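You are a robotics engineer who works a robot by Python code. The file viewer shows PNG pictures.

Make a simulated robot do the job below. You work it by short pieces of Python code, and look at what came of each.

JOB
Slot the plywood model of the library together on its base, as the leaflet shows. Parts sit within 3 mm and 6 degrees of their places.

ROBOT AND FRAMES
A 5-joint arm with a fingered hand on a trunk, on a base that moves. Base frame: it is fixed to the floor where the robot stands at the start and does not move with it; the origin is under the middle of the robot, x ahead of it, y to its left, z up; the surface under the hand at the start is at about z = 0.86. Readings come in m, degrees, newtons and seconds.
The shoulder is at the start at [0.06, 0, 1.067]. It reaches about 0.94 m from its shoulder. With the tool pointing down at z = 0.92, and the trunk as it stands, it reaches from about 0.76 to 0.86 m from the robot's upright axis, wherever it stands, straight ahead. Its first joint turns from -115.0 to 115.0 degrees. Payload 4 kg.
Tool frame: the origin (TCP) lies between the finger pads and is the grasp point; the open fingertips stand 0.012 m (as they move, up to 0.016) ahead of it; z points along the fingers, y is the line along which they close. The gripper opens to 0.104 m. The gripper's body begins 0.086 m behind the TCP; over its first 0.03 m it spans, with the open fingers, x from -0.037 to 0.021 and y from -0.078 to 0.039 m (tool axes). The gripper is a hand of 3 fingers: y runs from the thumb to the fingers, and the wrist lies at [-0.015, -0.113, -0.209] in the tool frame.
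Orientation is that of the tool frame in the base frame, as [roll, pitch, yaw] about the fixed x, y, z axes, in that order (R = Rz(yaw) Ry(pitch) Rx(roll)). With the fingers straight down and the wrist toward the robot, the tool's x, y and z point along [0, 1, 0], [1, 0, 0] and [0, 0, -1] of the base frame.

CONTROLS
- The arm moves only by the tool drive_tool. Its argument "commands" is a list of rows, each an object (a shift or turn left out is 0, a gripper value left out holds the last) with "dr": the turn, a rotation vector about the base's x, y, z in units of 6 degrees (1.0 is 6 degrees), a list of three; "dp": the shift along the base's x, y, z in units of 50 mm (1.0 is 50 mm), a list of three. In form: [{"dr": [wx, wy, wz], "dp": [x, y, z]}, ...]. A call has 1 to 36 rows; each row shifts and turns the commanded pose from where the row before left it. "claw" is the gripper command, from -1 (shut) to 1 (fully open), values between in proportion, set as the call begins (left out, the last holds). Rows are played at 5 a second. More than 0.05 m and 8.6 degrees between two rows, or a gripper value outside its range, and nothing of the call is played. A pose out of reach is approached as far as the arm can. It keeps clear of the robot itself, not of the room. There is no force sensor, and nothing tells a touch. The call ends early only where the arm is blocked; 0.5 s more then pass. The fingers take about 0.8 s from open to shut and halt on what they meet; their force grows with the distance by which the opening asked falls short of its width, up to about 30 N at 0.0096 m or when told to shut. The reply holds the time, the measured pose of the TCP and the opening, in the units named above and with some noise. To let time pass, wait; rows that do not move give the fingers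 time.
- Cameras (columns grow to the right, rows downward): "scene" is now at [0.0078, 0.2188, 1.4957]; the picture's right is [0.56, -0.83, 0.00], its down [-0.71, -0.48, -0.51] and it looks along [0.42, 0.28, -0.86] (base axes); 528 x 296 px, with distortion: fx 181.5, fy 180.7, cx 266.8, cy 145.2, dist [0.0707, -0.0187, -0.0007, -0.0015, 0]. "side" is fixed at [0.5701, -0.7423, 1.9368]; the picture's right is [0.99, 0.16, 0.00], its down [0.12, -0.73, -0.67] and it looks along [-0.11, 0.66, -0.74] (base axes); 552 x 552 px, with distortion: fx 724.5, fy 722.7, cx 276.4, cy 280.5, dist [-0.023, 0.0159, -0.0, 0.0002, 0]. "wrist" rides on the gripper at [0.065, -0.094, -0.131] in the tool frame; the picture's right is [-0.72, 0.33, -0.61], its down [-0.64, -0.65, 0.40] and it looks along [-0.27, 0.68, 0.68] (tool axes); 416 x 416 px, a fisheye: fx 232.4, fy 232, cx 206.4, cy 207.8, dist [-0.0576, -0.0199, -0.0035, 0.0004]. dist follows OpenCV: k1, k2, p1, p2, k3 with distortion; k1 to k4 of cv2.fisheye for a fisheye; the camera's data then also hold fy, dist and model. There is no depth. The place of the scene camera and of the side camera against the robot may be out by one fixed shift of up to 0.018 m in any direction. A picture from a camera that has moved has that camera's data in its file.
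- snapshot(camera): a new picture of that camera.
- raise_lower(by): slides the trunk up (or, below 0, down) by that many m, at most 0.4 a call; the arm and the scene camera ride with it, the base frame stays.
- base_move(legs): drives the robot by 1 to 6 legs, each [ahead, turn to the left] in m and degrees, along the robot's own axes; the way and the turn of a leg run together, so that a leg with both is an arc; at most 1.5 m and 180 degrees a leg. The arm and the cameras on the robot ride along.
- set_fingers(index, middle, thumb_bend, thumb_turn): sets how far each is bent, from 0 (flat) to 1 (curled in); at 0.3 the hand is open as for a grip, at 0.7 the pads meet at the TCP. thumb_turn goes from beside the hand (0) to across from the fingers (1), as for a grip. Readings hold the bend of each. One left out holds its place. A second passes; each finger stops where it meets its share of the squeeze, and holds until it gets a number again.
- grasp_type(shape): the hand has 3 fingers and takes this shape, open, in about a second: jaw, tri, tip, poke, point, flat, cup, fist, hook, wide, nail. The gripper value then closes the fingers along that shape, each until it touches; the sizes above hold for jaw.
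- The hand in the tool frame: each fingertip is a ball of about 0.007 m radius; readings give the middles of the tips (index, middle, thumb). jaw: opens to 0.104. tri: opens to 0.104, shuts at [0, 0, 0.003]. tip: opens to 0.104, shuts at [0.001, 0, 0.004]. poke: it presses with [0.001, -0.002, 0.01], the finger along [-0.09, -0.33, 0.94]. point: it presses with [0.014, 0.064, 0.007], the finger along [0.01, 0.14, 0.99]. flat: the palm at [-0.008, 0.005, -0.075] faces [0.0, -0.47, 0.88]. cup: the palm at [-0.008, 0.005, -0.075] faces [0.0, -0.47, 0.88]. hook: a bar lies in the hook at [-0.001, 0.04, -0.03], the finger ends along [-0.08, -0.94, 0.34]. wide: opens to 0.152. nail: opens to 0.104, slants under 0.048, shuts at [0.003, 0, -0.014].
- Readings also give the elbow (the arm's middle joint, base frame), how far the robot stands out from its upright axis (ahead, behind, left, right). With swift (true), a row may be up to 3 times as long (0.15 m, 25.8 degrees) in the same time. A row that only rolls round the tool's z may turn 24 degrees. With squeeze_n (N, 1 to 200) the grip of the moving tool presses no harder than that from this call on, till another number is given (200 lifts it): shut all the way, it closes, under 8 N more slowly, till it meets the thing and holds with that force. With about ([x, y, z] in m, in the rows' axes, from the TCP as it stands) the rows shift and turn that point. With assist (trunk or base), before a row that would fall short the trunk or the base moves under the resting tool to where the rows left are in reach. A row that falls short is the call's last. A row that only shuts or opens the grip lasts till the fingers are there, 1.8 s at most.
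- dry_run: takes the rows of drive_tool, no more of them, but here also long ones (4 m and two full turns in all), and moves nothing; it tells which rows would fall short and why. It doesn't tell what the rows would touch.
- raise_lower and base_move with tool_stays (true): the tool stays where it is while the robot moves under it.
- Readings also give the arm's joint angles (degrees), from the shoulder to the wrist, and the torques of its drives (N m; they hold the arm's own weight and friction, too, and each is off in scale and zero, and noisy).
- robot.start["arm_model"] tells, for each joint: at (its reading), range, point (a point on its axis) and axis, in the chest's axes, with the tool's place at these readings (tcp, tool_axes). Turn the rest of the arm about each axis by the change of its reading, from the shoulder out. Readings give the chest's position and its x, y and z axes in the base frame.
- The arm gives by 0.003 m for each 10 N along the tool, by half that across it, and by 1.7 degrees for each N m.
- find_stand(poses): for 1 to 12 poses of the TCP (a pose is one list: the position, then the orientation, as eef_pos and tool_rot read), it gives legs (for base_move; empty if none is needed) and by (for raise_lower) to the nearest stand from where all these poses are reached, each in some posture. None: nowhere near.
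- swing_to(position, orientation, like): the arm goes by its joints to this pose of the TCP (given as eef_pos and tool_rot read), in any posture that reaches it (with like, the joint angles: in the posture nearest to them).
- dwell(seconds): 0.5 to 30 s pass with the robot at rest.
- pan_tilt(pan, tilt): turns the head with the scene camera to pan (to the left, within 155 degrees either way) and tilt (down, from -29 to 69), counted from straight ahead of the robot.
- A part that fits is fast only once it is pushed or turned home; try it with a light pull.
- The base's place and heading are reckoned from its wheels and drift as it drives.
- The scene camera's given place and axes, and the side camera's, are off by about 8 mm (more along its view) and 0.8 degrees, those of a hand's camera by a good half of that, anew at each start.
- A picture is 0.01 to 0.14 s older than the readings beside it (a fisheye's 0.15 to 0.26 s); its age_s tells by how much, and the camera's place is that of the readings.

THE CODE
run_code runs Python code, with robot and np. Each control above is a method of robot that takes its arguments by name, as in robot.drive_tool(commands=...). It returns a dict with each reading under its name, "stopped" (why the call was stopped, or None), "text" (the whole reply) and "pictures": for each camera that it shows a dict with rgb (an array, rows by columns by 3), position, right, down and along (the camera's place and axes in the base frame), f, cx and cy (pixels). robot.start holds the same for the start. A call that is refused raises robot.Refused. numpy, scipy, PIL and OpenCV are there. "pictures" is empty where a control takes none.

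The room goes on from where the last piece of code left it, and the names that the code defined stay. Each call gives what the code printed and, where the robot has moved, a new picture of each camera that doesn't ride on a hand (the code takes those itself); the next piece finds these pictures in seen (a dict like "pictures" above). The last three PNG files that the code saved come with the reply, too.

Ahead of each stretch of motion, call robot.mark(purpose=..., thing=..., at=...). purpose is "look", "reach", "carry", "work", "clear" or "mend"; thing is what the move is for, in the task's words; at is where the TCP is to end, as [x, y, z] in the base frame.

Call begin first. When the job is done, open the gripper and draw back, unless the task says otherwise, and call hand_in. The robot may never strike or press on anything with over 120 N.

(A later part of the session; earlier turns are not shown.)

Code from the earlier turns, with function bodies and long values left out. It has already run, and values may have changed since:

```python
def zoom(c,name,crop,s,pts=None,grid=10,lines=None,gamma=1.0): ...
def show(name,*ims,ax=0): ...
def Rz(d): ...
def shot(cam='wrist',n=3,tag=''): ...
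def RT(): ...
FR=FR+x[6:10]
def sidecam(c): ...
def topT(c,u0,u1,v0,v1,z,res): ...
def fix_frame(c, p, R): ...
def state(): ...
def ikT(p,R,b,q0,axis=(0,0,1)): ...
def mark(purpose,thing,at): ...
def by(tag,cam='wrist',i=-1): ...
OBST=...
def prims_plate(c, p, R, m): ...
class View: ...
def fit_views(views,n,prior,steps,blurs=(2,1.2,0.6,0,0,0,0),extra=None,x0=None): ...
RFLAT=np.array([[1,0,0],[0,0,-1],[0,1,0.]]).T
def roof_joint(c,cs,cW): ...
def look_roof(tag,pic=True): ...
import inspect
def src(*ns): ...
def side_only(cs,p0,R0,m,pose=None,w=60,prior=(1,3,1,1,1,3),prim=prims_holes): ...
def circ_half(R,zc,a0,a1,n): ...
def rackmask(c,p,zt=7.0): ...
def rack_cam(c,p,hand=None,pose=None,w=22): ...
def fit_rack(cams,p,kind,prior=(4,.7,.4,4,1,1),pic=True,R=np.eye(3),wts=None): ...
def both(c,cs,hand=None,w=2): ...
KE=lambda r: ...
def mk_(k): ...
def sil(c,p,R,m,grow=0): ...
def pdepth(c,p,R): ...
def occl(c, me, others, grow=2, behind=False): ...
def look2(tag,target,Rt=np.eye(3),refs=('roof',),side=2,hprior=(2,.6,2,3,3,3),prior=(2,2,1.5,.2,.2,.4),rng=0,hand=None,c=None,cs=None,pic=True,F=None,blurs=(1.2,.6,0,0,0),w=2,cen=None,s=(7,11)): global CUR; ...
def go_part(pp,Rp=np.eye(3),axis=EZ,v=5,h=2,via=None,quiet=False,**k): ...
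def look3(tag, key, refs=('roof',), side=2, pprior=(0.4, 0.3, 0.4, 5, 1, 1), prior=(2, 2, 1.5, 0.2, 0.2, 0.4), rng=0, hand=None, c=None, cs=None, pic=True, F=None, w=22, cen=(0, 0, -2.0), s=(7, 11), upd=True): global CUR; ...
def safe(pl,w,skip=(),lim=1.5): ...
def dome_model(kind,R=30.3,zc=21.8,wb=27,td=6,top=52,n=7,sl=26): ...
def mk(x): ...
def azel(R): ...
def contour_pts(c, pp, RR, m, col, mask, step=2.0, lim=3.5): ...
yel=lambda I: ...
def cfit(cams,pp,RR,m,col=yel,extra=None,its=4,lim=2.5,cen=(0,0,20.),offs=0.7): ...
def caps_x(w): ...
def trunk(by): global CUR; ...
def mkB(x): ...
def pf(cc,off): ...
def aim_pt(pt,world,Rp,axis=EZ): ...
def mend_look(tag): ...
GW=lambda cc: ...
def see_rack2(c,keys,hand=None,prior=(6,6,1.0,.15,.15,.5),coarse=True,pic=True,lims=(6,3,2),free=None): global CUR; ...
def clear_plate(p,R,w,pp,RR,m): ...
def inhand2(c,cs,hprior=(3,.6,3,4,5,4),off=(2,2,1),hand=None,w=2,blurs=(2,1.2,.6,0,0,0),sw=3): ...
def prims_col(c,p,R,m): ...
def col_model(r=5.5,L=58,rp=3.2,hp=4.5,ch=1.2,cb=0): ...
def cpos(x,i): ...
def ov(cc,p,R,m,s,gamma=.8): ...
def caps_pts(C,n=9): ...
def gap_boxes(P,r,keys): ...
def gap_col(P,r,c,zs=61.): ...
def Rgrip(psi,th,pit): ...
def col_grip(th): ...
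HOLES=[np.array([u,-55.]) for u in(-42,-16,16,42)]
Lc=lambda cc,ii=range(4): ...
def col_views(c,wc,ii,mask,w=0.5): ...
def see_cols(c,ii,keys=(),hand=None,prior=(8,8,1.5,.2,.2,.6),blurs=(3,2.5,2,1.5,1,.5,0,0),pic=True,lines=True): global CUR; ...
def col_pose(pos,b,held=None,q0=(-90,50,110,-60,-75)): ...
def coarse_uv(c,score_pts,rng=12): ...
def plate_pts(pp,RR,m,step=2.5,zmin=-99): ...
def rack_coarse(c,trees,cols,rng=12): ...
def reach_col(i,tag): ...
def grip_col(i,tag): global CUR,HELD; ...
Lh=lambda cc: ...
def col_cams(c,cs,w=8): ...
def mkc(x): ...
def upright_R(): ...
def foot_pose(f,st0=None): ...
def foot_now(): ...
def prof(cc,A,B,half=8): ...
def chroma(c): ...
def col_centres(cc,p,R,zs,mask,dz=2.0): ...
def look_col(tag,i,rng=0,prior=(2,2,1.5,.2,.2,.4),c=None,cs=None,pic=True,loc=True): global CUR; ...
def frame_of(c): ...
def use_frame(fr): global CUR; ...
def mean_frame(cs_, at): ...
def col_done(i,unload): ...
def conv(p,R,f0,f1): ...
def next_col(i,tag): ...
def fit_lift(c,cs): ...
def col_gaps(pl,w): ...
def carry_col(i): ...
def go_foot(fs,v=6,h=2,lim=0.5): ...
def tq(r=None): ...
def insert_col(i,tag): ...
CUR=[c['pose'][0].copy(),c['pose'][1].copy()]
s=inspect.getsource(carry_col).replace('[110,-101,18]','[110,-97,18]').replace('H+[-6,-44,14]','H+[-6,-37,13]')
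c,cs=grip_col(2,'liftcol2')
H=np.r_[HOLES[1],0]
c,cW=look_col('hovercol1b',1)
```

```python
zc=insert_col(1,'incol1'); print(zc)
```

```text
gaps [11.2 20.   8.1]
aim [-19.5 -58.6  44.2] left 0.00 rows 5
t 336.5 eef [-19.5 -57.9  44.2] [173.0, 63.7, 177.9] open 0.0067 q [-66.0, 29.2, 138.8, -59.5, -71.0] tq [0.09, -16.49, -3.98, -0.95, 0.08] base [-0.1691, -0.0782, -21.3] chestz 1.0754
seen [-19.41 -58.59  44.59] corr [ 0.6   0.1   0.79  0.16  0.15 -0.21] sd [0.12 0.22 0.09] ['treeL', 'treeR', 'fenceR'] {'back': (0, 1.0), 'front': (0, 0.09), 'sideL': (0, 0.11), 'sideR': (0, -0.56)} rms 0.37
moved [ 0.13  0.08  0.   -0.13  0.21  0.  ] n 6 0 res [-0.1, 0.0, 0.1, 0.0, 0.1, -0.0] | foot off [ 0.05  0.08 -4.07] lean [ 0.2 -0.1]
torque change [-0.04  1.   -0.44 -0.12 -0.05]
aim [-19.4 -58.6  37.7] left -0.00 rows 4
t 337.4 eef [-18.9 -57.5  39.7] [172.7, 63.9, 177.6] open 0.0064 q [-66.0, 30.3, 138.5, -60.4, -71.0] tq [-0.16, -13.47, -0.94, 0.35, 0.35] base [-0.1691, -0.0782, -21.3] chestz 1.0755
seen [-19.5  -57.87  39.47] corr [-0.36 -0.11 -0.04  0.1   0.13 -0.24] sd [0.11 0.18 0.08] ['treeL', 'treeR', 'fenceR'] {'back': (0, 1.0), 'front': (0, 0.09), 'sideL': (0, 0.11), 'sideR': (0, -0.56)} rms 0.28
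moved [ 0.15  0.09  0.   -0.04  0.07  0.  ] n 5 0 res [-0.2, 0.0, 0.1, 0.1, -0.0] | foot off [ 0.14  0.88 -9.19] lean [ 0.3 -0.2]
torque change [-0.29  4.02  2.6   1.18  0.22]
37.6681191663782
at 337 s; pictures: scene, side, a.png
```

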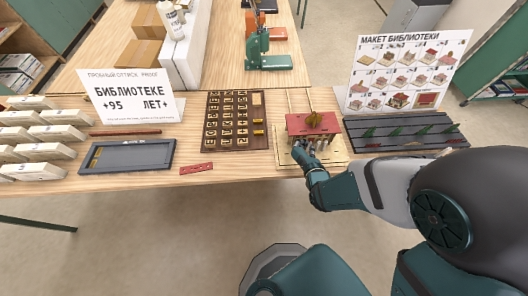

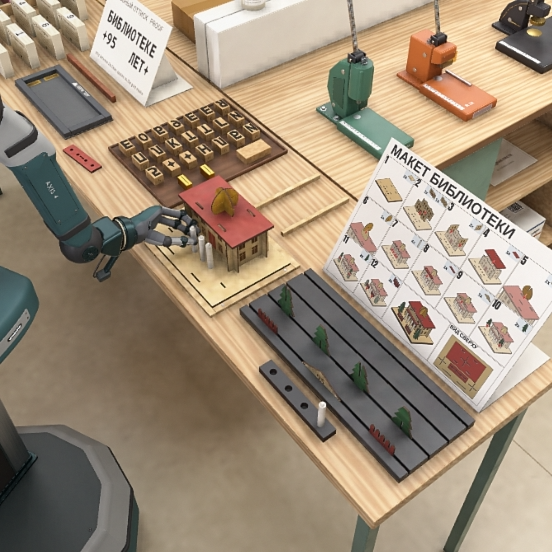

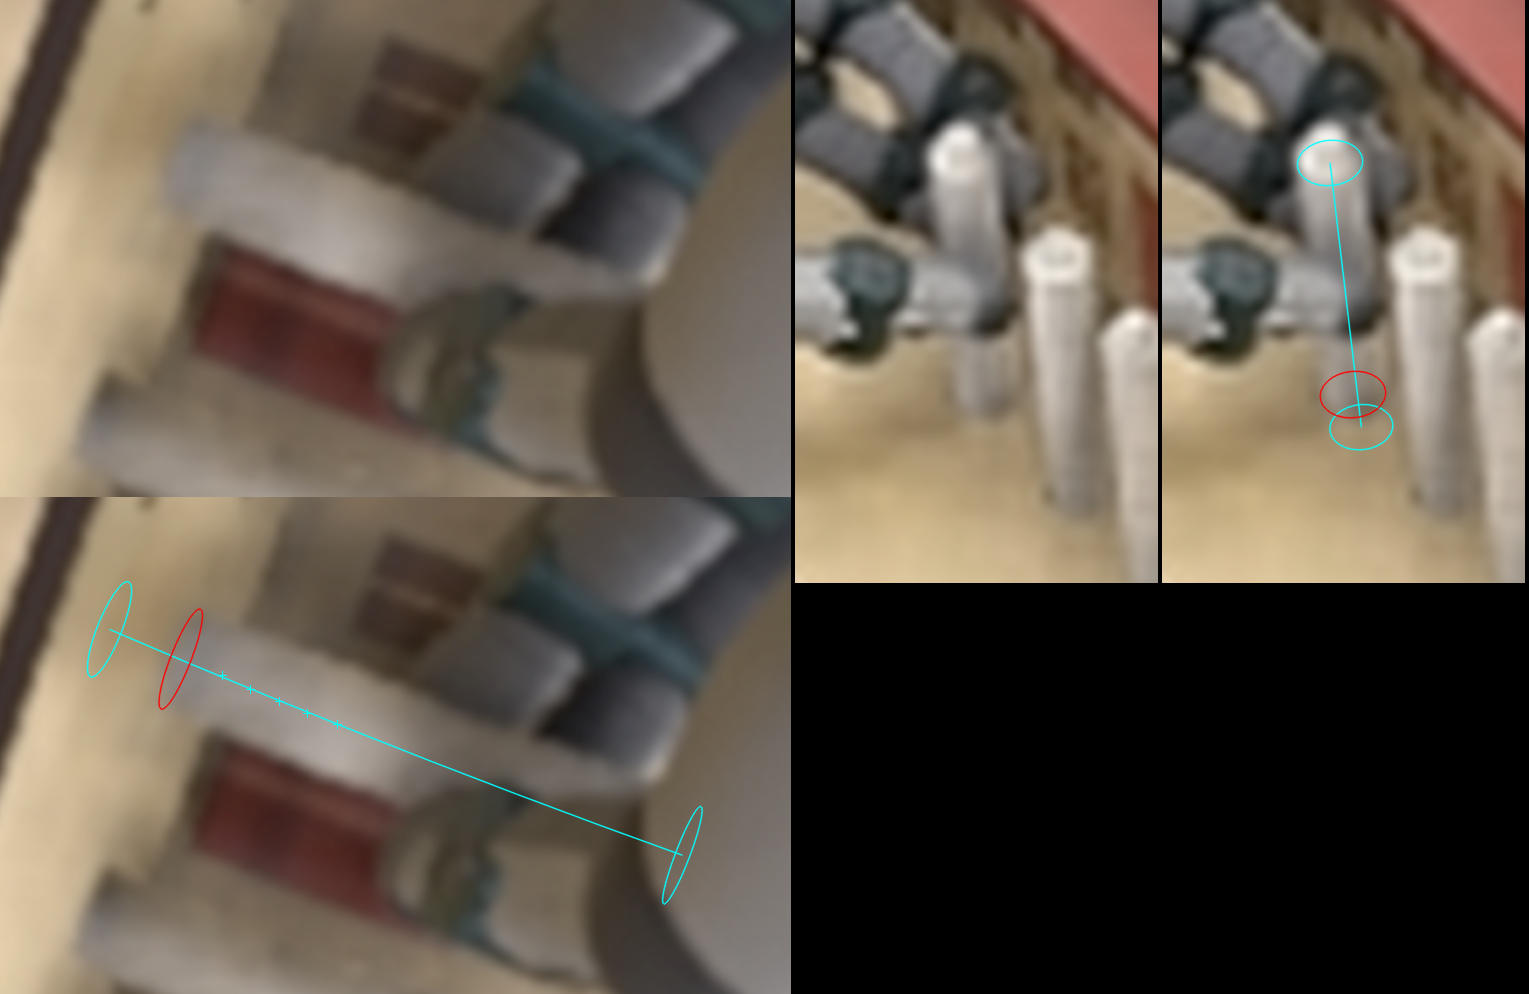

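```python
FRM=mean_frame([by('hovercol1b'),by('incol1')],CUR[0]); print(FRM,FR)
col_done(1,2.3); next_col(3,'pregripcol3')
```

```text
[327.20374335 277.03723154 869.9253285  -46.64530576] [327.13289574 277.36805846 870.11778466 -46.29920505]
[(5.4, 13.7), (9.8, 19.0), (14.7, 30.6), (10.4, 38.5), (10.7, 37.3), (11.2, 36.3), (14.1, 35.5), (20.8, 35.6), (46.3, 38.2), (72.4, 55.9), (95.7, 74.2), (124.2, 93.1)] 145.31665313554188
clear [(13.8, 'pedi', 5), (15.4, 'pedi', 5)] left 0.00 rows 20
aim [ 448.8 -108.3   41.2] left 0.00 rows 22
t 343.3 eef [ 449.8 -108.3   41.9] [-179.1, 67.9, 141.9] open 0.0214 q [-21.3, 42.4, 109.8, -44.4, -76.5] tq [-0.57, -23.33, -5.5, -0.98, 0.03] base [-0.1691, -0.0782, -21.3] chestz 1.0754
tool [ 448.69 -106.49   40.52] corr [-0.6   1.75 -0.82] [-0.21 -0.11 -0.19] sd [0.09 0.12 0.11] [0.82, 1.13, 0.62]
column axis in the tool [-2.06 -4.25  5.17] wanted [-1.5 -2.5  5.5]
at 343 s; pictures: scene, side, a.png
```

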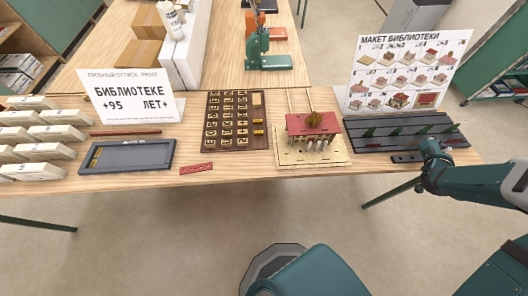

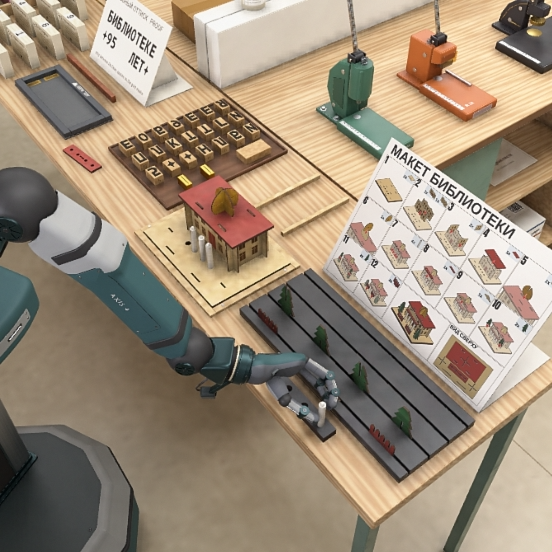

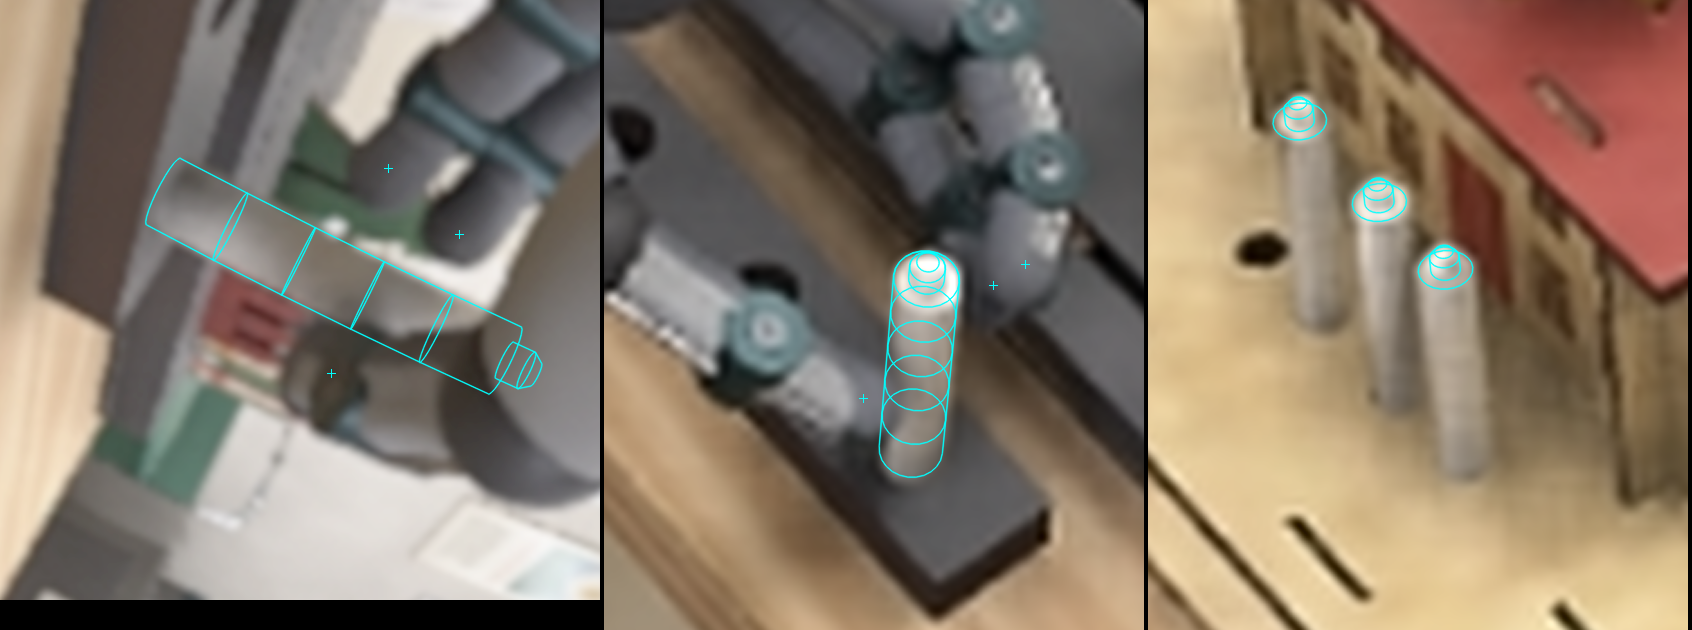

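```python
c,cs=grip_col(3,'liftcol3'); fit_lift(c,cs); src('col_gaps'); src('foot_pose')
```

```text
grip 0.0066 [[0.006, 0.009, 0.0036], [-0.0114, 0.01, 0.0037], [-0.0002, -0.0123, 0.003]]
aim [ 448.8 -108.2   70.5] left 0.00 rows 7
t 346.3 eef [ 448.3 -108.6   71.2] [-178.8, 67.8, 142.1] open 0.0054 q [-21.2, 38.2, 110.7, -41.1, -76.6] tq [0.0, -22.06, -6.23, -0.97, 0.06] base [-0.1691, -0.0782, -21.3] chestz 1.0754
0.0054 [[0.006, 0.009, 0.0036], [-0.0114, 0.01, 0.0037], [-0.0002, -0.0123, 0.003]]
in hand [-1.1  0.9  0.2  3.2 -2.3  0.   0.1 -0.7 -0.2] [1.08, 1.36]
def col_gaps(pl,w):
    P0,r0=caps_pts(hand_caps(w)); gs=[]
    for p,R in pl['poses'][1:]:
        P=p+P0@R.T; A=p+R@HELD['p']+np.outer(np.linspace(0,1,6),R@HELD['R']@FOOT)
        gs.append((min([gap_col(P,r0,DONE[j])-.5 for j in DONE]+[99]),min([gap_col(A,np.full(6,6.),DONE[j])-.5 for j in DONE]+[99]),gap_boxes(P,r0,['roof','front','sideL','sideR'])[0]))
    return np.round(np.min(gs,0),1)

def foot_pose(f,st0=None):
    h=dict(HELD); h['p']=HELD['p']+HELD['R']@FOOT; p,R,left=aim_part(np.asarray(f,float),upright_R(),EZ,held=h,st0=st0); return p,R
at 346 s; pictures: scene, side, b.png
```

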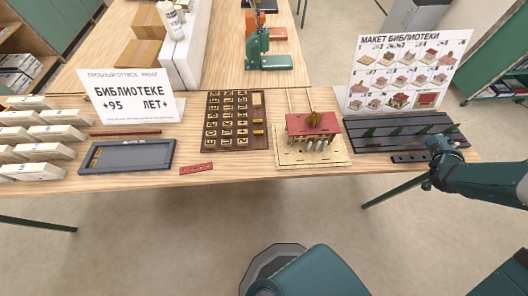

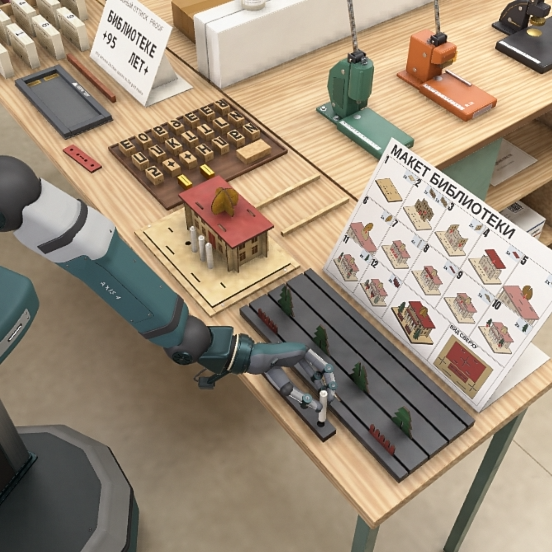

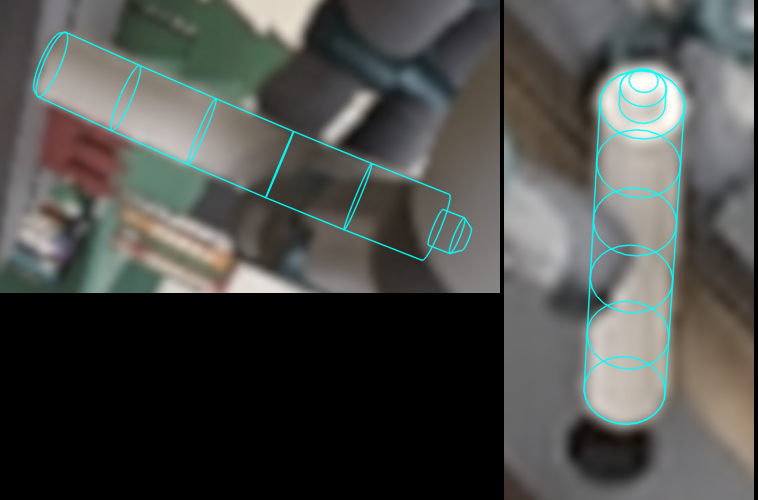

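```python
H=np.r_[HOLES[0],0]
keepFR=FR.copy(); keepCUR=[CUR[0].copy(),CUR[1].copy()]
use_frame(FRM)
for z in (4.5,1,-4,-9):
    p,R=foot_pose(H+[0,0,z]); pl=dict(poses=[(p,R),(p,R)])
    print(z,np.round(p,1),np.round(azel(R),1),[col_gaps(pl,w).tolist() for w in (9,14,18,22)],np.round(ikT(p,R,state()[1],state()[0])[0],1))
use_frame(keepFR); print(CUR[0],keepCUR[0])
print(OBST['sideL'])
```

```text
4.5 [-46.9 -59.5  53. ] [94.6 18.8] [[6.7, 14.0, 3.9], [5.5, 14.0, 2.5], [4.8, 14.0, 1.4], [4.2, 14.0, 0.5]] [-69.2  27.3 139.5 -58.  -72.8]
1 [-46.9 -59.5  49.5] [94.6 18.8] [[6.7, 14.0, 3.9], [5.5, 14.0, 2.5], [4.8, 14.0, 1.4], [4.2, 14.0, 0.5]] [-69.2  28.  139.4 -58.6 -72.8]
-4 [-46.9 -59.5  44.5] [94.6 18.8] [[6.7, 14.0, 3.9], [5.5, 14.0, 2.5], [4.8, 14.0, 1.4], [4.2, 14.0, 0.5]] [-69.2  29.  139.2 -59.4 -72.8]
-9 [-46.9 -59.5  39.5] [94.6 18.8] [[6.7, 14.0, 3.9], [5.5, 14.0, 2.5], [4.8, 14.0, 1.4], [4.2, 14.0, 0.5]] [-69.2  30.  139.  -60.3 -72.8]
[ 448.83736682 -108.21115095   70.52387541] [ 448.83736682 -108.21115095   70.52387541]
(array([-77., -35.,   0.]), array([-73.,  65.,  80.]))
at 346 s; pictures: none, as the robot has not moved
```

```python
carry_col(0); c,cW=look_col('hovercol0',0,rng=3)
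```

```text
gaps [11.6 17.4  8.3] 146.49876743635573
aim [-49.9 -64.5  53. ] left -0.00 rows 21
t 350.6 eef [-49.5 -63.8  53.4] [175.7, 64.7, -175.8] open 0.0054 q [-69.6, 27.0, 140.2, -58.4, -72.6] tq [-0.36, -16.79, -3.52, -0.95, 0.09] base [-0.1691, -0.0782, -21.3] chestz 1.0754
seen [-50.42 -65.66  53.08] corr [-0.46 -1.45 -0.13  0.08  0.19  0.06] sd [0.09 0.28 0.1 ] ['treeL', 'fenceL', 'treeR', 'fenceR'] {'back': (0, 1.0), 'front': (0, 0.09), 'sideL': (0, 0.11), 'sideR': (0, -0.56)} rms 0.60
moved [-0.11 -0.07  0.14  0.21 -0.36 -0.  ] n 8 0 res [-0.0, -0.1, 0.0, 0.1, 0.1, 0.1, -0.1, -0.1] | foot off [-3.56 -6.03  4.73] lean [-0.1 -0.1]
at 351 s; pictures: scene, side, a.png
```

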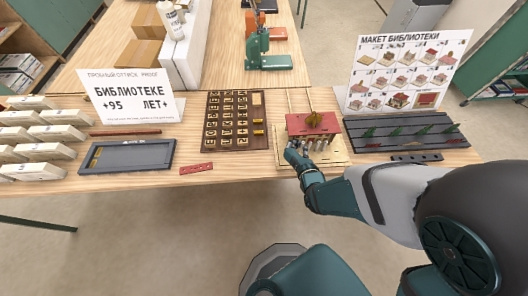

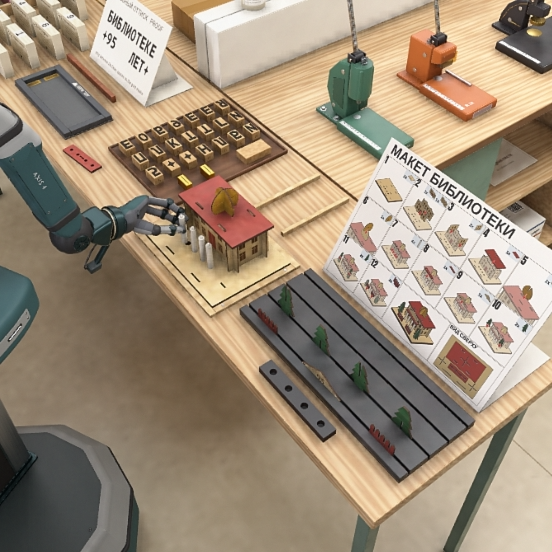

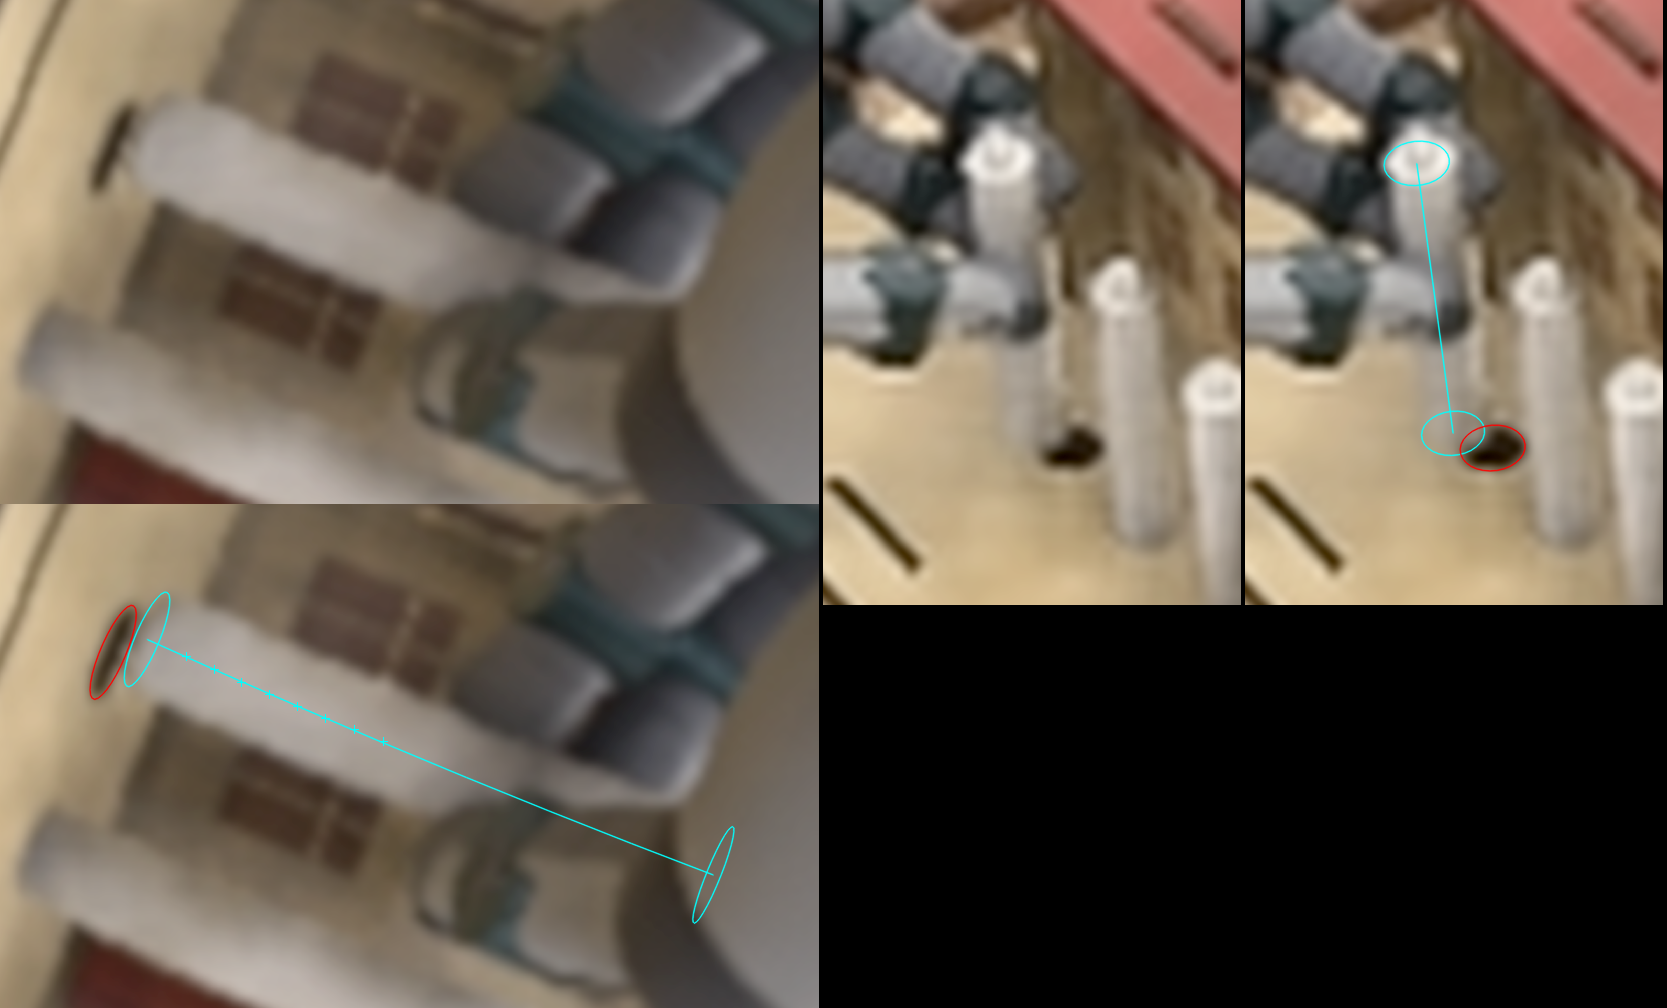

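```python
H=np.r_[HOLES[0],0]; mark('carry','column',foot_pose(H)[0]); go_foot([H+[0,0,1.8]],v=5); c,cW=look_col('hovercol0b',0)
```

```text
gaps [ 6.6 14.   4. ]
aim [-46.8 -59.5  50.2] left 0.00 rows 4
t 351.5 eef [-47.7 -59.8  51.8] [174.7, 64.4, -177.4] open 0.0054 q [-69.1, 27.9, 139.0, -58.3, -72.1] tq [-0.46, -16.65, -3.61, -0.94, 0.06] base [-0.1691, -0.0782, -21.3] chestz 1.0754
seen [-47.16 -58.8   50.41] corr [-0.3   0.61 -0.94  0.19  0.12 -0.08] sd [0.1  0.29 0.11] ['treeL', 'fenceL', 'treeR', 'fenceR'] {'back': (0, 1.0), 'front': (0, 0.09), 'sideL': (0, 0.11), 'sideR': (0, -0.56)} rms 0.69
moved [-0.12 -0.07  0.25  0.12 -0.2  -0.  ] n 8 0 res [-0.1, -0.0, 0.1, 0.1, 0.1, 0.0, -0.1, -0.1] | foot off [-0.55  0.86  2.28] lean [ 0.1 -0.2]
at 352 s; pictures: scene, side, a.png
```

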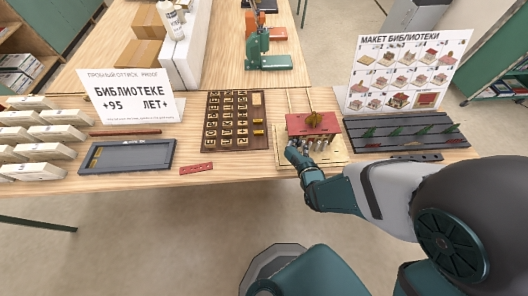

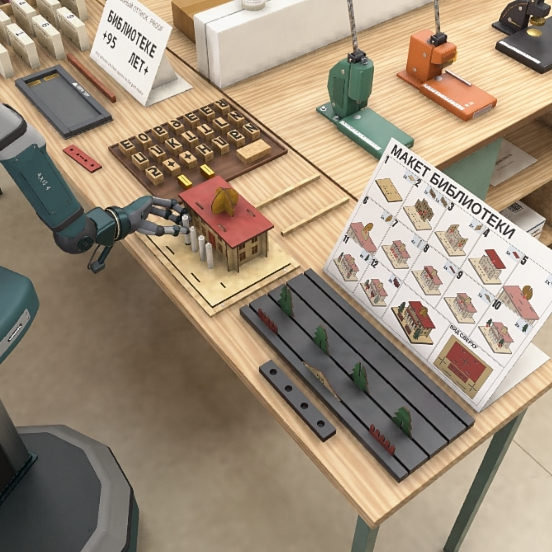

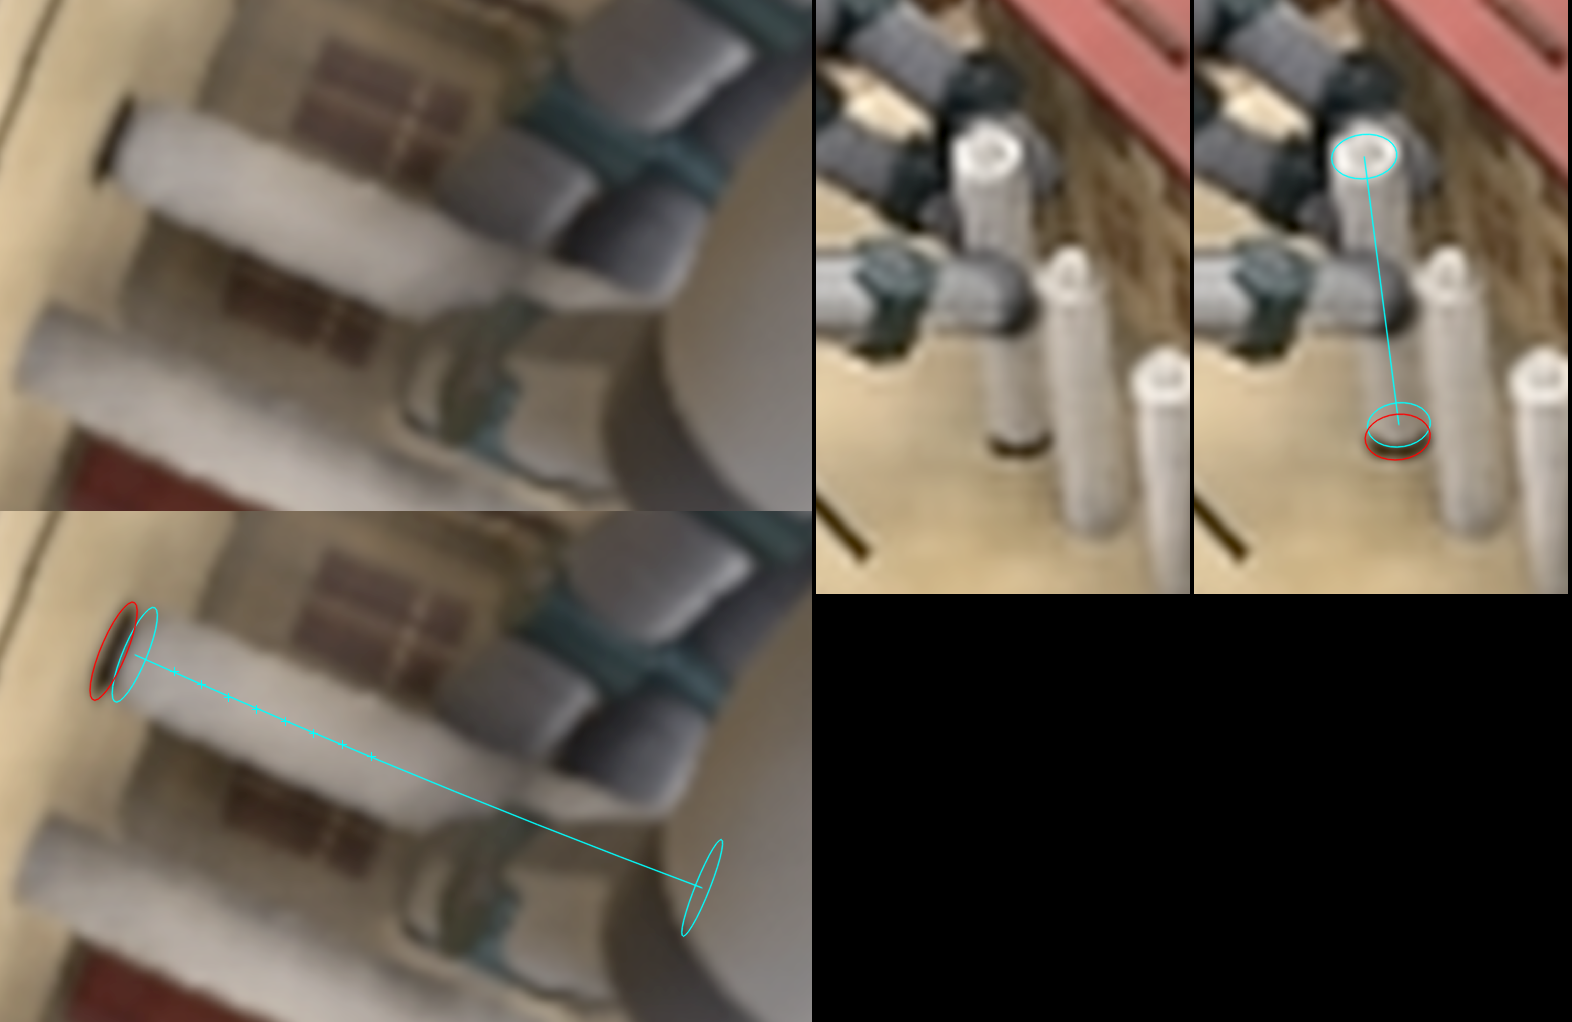

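```python
zc=insert_col(0,'incol0'); print(zc)
```

```text
gaps [ 6.5 14.   3.9]
aim [-46.7 -59.5  43.6] left -0.00 rows 5
t 352.7 eef [-46.9 -58.9  43.2] [175.9, 63.9, -176.3] open 0.0054 q [-69.0, 29.0, 138.9, -58.7, -72.1] tq [0.17, -17.54, -3.68, -0.8, 0.1] base [-0.1691, -0.0782, -21.3] chestz 1.0754
seen [-46.62 -60.18  42.6 ] corr [ 0.04 -0.63 -0.55  0.17  0.21 -0.04] sd [0.12 0.3  0.1 ] ['treeL', 'treeR', 'fenceR'] {'back': (0, 1.0), 'front': (0, 0.09), 'sideL': (0, 0.11), 'sideR': (0, -0.56)} rms 0.42
moved [ 0.09  0.05  0.   -0.03  0.05  0.  ] n 6 0 res [-0.1, -0.0, 0.0, 0.2, 0.0, -0.1] | foot off [ 0.05 -1.03 -5.57] lean [0.1 0.4]
torque change [ 0.63 -0.89 -0.07  0.14  0.04]
aim [-46.6 -60.2  37.2] left -0.00 rows 4
t 353.6 eef [-46.8 -60.9  40.3] [175.5, 64.1, -176.5] open 0.0054 q [-69.1, 29.9, 138.8, -59.6, -72.1] tq [-0.22, -15.41, -2.55, -0.39, 0.22] base [-0.1691, -0.0782, -21.3] chestz 1.0754
seen [-46.17 -59.63  39.14] corr [ 1.31  1.48 -0.53  0.13  0.2   0.01] sd [0.11 0.26 0.09] ['treeL', 'treeR', 'fenceR'] {'back': (0, 1.0), 'front': (0, 0.09), 'sideL': (0, 0.11), 'sideR': (0, -0.56)} rms 0.39
moved [ 0.24  0.14  0.   -0.19  0.32  0.  ] n 5 0 res [-0.1, -0.0, 0.0, 0.1, 0.1] | foot off [ 0.41 -0.31 -9.02] lean [0.6 0.2]
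torque change [0.24 1.24 1.06 0.55 0.16]
37.17456404348604
at 354 s; pictures: scene, side, a.png
```

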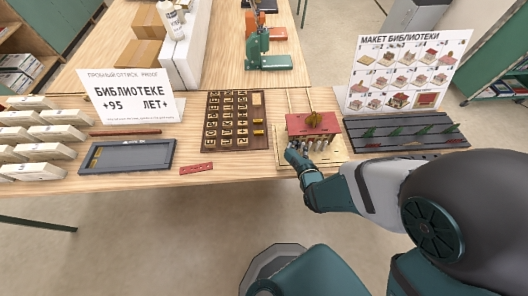

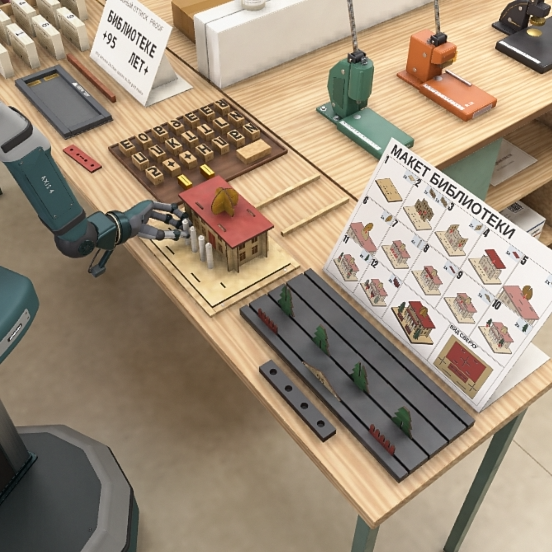

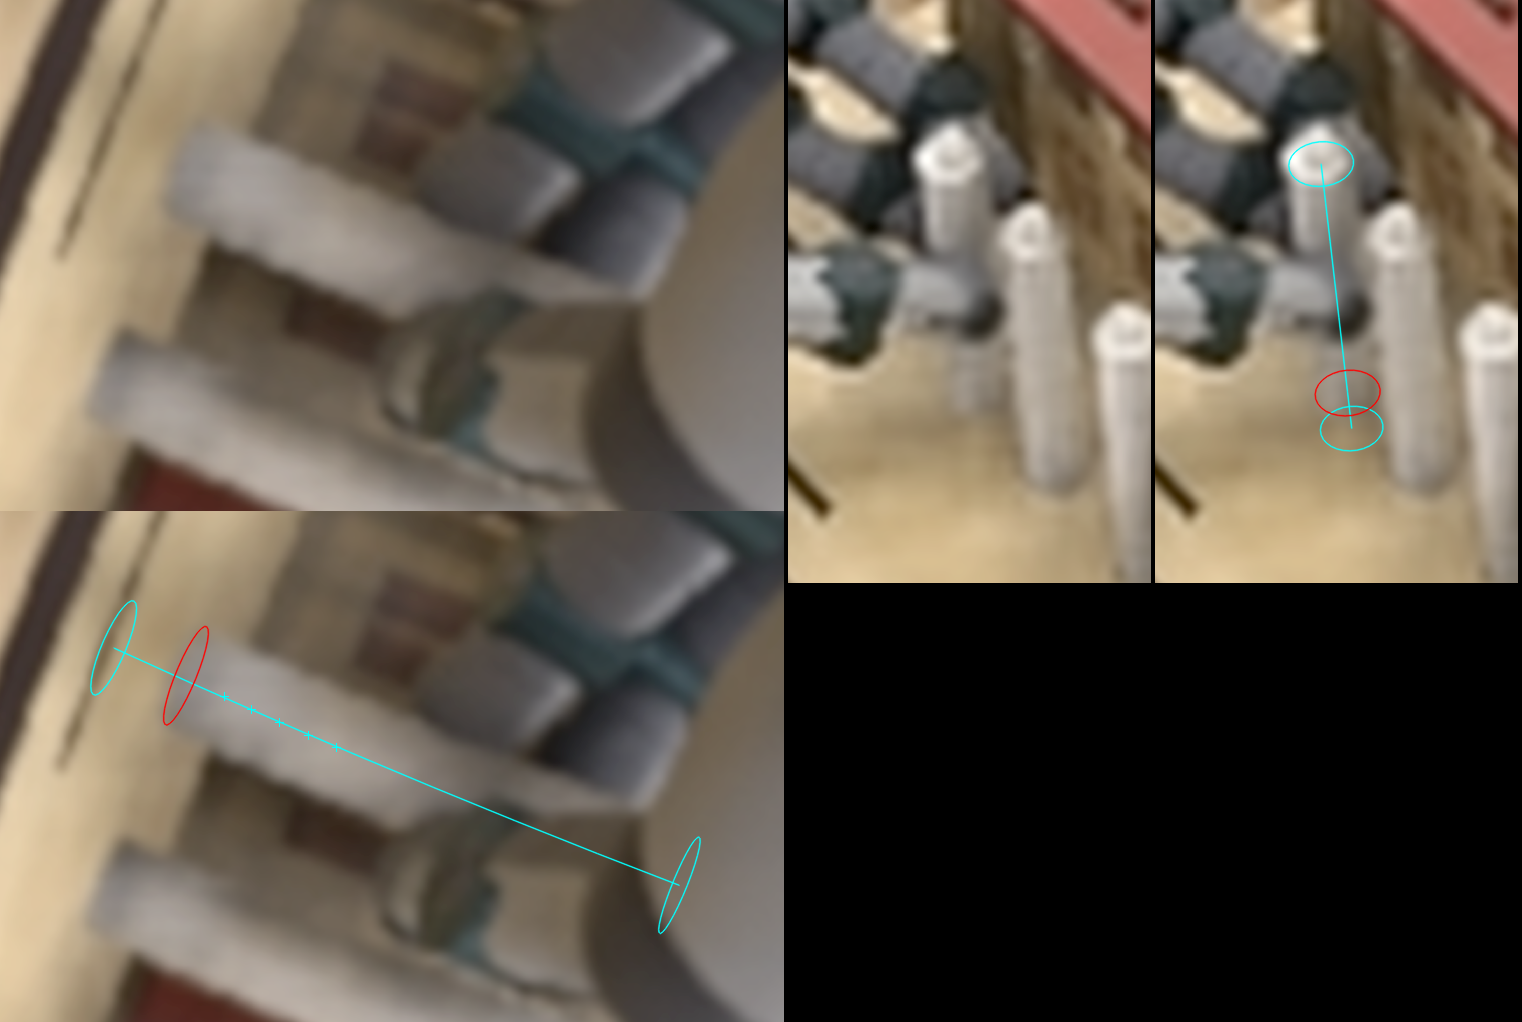

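```python
FRM=mean_frame([by('hovercol0b'),by('incol0')],CUR[0])
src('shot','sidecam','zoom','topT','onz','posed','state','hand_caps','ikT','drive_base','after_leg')
print(robot.start['arm_model'])
```

```text
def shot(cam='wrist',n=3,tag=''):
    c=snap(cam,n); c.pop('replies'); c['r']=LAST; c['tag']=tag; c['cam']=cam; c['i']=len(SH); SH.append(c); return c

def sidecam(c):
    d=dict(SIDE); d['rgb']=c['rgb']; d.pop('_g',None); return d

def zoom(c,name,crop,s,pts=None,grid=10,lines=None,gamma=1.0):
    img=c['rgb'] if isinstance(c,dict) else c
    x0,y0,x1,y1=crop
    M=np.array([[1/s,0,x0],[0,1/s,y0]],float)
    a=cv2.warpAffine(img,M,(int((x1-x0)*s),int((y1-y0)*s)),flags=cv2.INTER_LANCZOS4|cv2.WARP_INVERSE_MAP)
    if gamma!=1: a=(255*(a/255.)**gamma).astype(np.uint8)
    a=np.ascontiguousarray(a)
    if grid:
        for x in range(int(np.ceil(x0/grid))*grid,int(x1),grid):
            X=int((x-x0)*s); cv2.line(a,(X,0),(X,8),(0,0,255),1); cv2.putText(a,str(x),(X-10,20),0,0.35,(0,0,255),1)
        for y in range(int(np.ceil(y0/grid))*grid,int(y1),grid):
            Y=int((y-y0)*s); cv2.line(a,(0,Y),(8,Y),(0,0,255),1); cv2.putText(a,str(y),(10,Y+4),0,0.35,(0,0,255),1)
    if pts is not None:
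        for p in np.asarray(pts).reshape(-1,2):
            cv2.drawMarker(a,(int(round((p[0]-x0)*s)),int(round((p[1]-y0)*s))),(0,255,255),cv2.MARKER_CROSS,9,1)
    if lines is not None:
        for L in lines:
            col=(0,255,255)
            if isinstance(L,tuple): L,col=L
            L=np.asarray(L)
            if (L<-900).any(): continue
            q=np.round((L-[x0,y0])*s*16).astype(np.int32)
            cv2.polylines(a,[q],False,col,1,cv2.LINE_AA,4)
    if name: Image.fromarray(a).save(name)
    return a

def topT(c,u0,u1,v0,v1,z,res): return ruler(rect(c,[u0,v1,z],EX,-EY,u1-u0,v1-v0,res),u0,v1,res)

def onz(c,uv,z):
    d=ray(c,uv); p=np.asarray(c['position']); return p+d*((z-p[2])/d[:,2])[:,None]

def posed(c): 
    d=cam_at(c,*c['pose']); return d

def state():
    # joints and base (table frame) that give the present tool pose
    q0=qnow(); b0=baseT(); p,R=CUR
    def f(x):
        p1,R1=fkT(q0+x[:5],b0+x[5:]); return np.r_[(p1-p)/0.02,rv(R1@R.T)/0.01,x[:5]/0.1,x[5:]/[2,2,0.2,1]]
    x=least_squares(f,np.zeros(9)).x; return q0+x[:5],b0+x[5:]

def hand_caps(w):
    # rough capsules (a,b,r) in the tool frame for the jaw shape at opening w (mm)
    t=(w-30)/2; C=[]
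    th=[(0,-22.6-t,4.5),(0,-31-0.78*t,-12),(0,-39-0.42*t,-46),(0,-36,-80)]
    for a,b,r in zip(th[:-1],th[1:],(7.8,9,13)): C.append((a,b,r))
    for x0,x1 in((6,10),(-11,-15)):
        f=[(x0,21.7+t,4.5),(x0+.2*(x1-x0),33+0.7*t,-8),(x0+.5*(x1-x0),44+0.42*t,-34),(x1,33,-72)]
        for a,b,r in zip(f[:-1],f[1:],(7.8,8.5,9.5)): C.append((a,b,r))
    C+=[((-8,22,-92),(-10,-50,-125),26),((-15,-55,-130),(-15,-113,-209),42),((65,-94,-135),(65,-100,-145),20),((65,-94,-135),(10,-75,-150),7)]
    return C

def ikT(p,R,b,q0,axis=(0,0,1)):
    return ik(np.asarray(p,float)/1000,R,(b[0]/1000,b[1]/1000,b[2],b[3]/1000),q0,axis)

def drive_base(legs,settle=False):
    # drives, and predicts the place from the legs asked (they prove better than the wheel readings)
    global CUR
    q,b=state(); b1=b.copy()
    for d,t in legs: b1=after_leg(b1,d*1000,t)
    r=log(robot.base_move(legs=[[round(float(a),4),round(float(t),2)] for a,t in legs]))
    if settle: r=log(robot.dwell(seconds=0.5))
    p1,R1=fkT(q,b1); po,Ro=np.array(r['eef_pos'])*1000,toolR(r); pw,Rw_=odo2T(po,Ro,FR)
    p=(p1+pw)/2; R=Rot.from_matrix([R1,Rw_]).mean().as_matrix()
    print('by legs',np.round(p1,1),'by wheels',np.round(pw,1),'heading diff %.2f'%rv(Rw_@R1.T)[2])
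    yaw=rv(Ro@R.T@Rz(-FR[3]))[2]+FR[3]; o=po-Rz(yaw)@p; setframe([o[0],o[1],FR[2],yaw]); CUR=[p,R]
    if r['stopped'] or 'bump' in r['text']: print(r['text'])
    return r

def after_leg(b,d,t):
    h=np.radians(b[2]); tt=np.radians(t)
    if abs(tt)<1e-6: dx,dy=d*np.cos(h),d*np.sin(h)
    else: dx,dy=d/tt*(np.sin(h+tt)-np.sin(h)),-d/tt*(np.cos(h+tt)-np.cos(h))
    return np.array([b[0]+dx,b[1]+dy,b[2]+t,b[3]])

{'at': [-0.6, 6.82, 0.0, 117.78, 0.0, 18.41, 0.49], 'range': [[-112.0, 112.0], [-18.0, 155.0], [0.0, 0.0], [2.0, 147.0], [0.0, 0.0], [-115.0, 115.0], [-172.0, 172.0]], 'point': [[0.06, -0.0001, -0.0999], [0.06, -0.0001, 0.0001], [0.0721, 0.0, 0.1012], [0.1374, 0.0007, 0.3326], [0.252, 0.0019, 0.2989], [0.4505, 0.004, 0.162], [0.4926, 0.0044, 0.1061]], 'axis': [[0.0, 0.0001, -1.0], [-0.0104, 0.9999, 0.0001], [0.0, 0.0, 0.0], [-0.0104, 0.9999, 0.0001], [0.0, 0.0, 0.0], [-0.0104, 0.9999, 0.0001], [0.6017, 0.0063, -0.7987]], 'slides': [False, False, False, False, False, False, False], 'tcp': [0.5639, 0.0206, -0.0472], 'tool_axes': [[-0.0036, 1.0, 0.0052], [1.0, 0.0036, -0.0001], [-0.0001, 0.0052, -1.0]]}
at 354 s; pictures: none, as the robot has not moved
```

```python
cs=shot('side',16,'porch0'); cS=sidecam(cs); ch=shot('scene',12,'porch0')
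print(ch.keys(), ch['position'])
a=zoom(cS,None,(40,125,130,200),9,grid=10); b=topT(cS,-560,-330,-180,-40,-9.0,4)
show('a.png',a,b,ax=1)
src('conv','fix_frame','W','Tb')
```

```text
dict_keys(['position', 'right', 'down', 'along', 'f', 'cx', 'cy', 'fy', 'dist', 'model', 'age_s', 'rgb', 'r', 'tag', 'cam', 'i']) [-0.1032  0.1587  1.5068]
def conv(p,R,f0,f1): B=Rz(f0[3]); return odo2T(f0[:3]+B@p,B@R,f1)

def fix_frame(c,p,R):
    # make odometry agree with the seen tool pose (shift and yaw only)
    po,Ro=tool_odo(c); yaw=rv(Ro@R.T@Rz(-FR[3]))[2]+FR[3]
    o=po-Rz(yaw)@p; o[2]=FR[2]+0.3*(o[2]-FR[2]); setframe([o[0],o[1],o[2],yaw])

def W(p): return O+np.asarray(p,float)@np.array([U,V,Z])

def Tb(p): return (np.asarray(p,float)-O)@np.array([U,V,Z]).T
at 354 s; pictures: a.png
```

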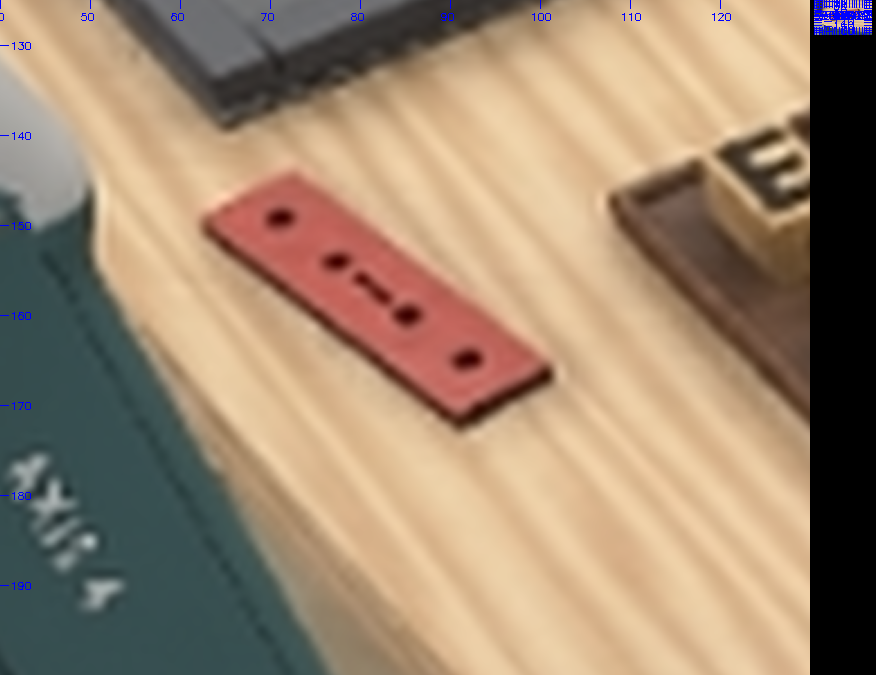

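```python
def circ(x,z,r,n=14): a=np.linspace(0,2*np.pi,n,endpoint=False); return [(x+r*np.cos(t),z+r*np.sin(t)) for t in a]
def porch_mod(L=116,Wd=28,t=4,d=7,sl=16.3,h1=16,h2=42,off=0):
    return dict(t=t,poly=[(-L/2,-Wd/2+off),(L/2,-Wd/2+off),(L/2,Wd/2+off),(-L/2,Wd/2+off)],marks=[circ(x,0,d/2) for x in(-h2,-h1,h1,h2)]+[[(-sl/2,-1.65),(sl/2,-1.65),(sl/2,1.65),(-sl/2,1.65)]],primf=prims_plate)
msk=np.zeros(cS['rgb'].shape[:2],bool)
res={}
for t0 in (3,4,5,6):
    def pr(c,x,t0=t0):
        m=porch_mod(116+x[3],28+x[4],t0+x[5],7+x[6],16.3+x[7],off=x[8]); return prims_plate(c,np.array([-443+x[0],-96+x[1],-14.9+m['t']/2]),Rz(8+x[2])@RFLAT,m)
    v=View(cS,pr,msk); x,sd,dx=fit_views([v],9,[10,10,5,5,5,.01,2,3,2],[.3]*9,blurs=(2,1.5,1,.6,0,0,0,0)); res[t0]=x
    r=v.res(x); print(t0,np.round(x,2),'rms',round(float(v.rms),3),round(float((r**2).mean()),3))
def pr(c,x):
    m=porch_mod(116+x[3],28+x[4],4+x[5],7+x[6],16.3+x[7],off=x[8]); return prims_plate(c,np.array([-443+x[0],-96+x[1],-14.9+m['t']/2]),Rz(8+x[2])@RFLAT,m)
v=View(cS,pr,msk); x,sd,dx=fit_views([v],9,[10,10,5,5,5,3,2,3,2],[.3]*9,blurs=(1,.6,0,0,0,0,0,0),x0=res[4]); print(np.round(x,2),np.round(sd,2))
L=[np.vstack([u,u[:1]]) for l,u in pr(cS,x)]
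show('a.png',zoom(cS,None,(58,138,106,178),16,grid=0),zoom(cS,None,(58,138,106,178),16,grid=0,lines=L),ax=1)
show('b.png',topT(cS,-620,100,-220,-60,-14.9,0.45))
```

```text
3 [-2.38  1.26 -0.11  1.85  2.83  0.   -0.09 -0.95 -0.45] rms 1.484 4.092
4 [-1.3   0.84 -0.11  1.01  2.49  0.    0.26 -0.71 -0.27] rms 1.374 2.979
5 [-0.29  0.36 -0.05  0.56  2.1   0.    0.44 -1.43 -0.08] rms 1.194 2.005
6 [ 0.87  0.06 -0.02 -0.11  1.79 -0.    0.46 -1.02 -0.07] rms 1.203 1.753
[-0.49  0.47 -0.07  1.03  2.24  0.91  0.43  0.42 -0.18] [0.18 0.12 0.09 0.21 0.2  0.14 0.17 0.93 0.14]
at 354 s; pictures: a.png, b.png
```

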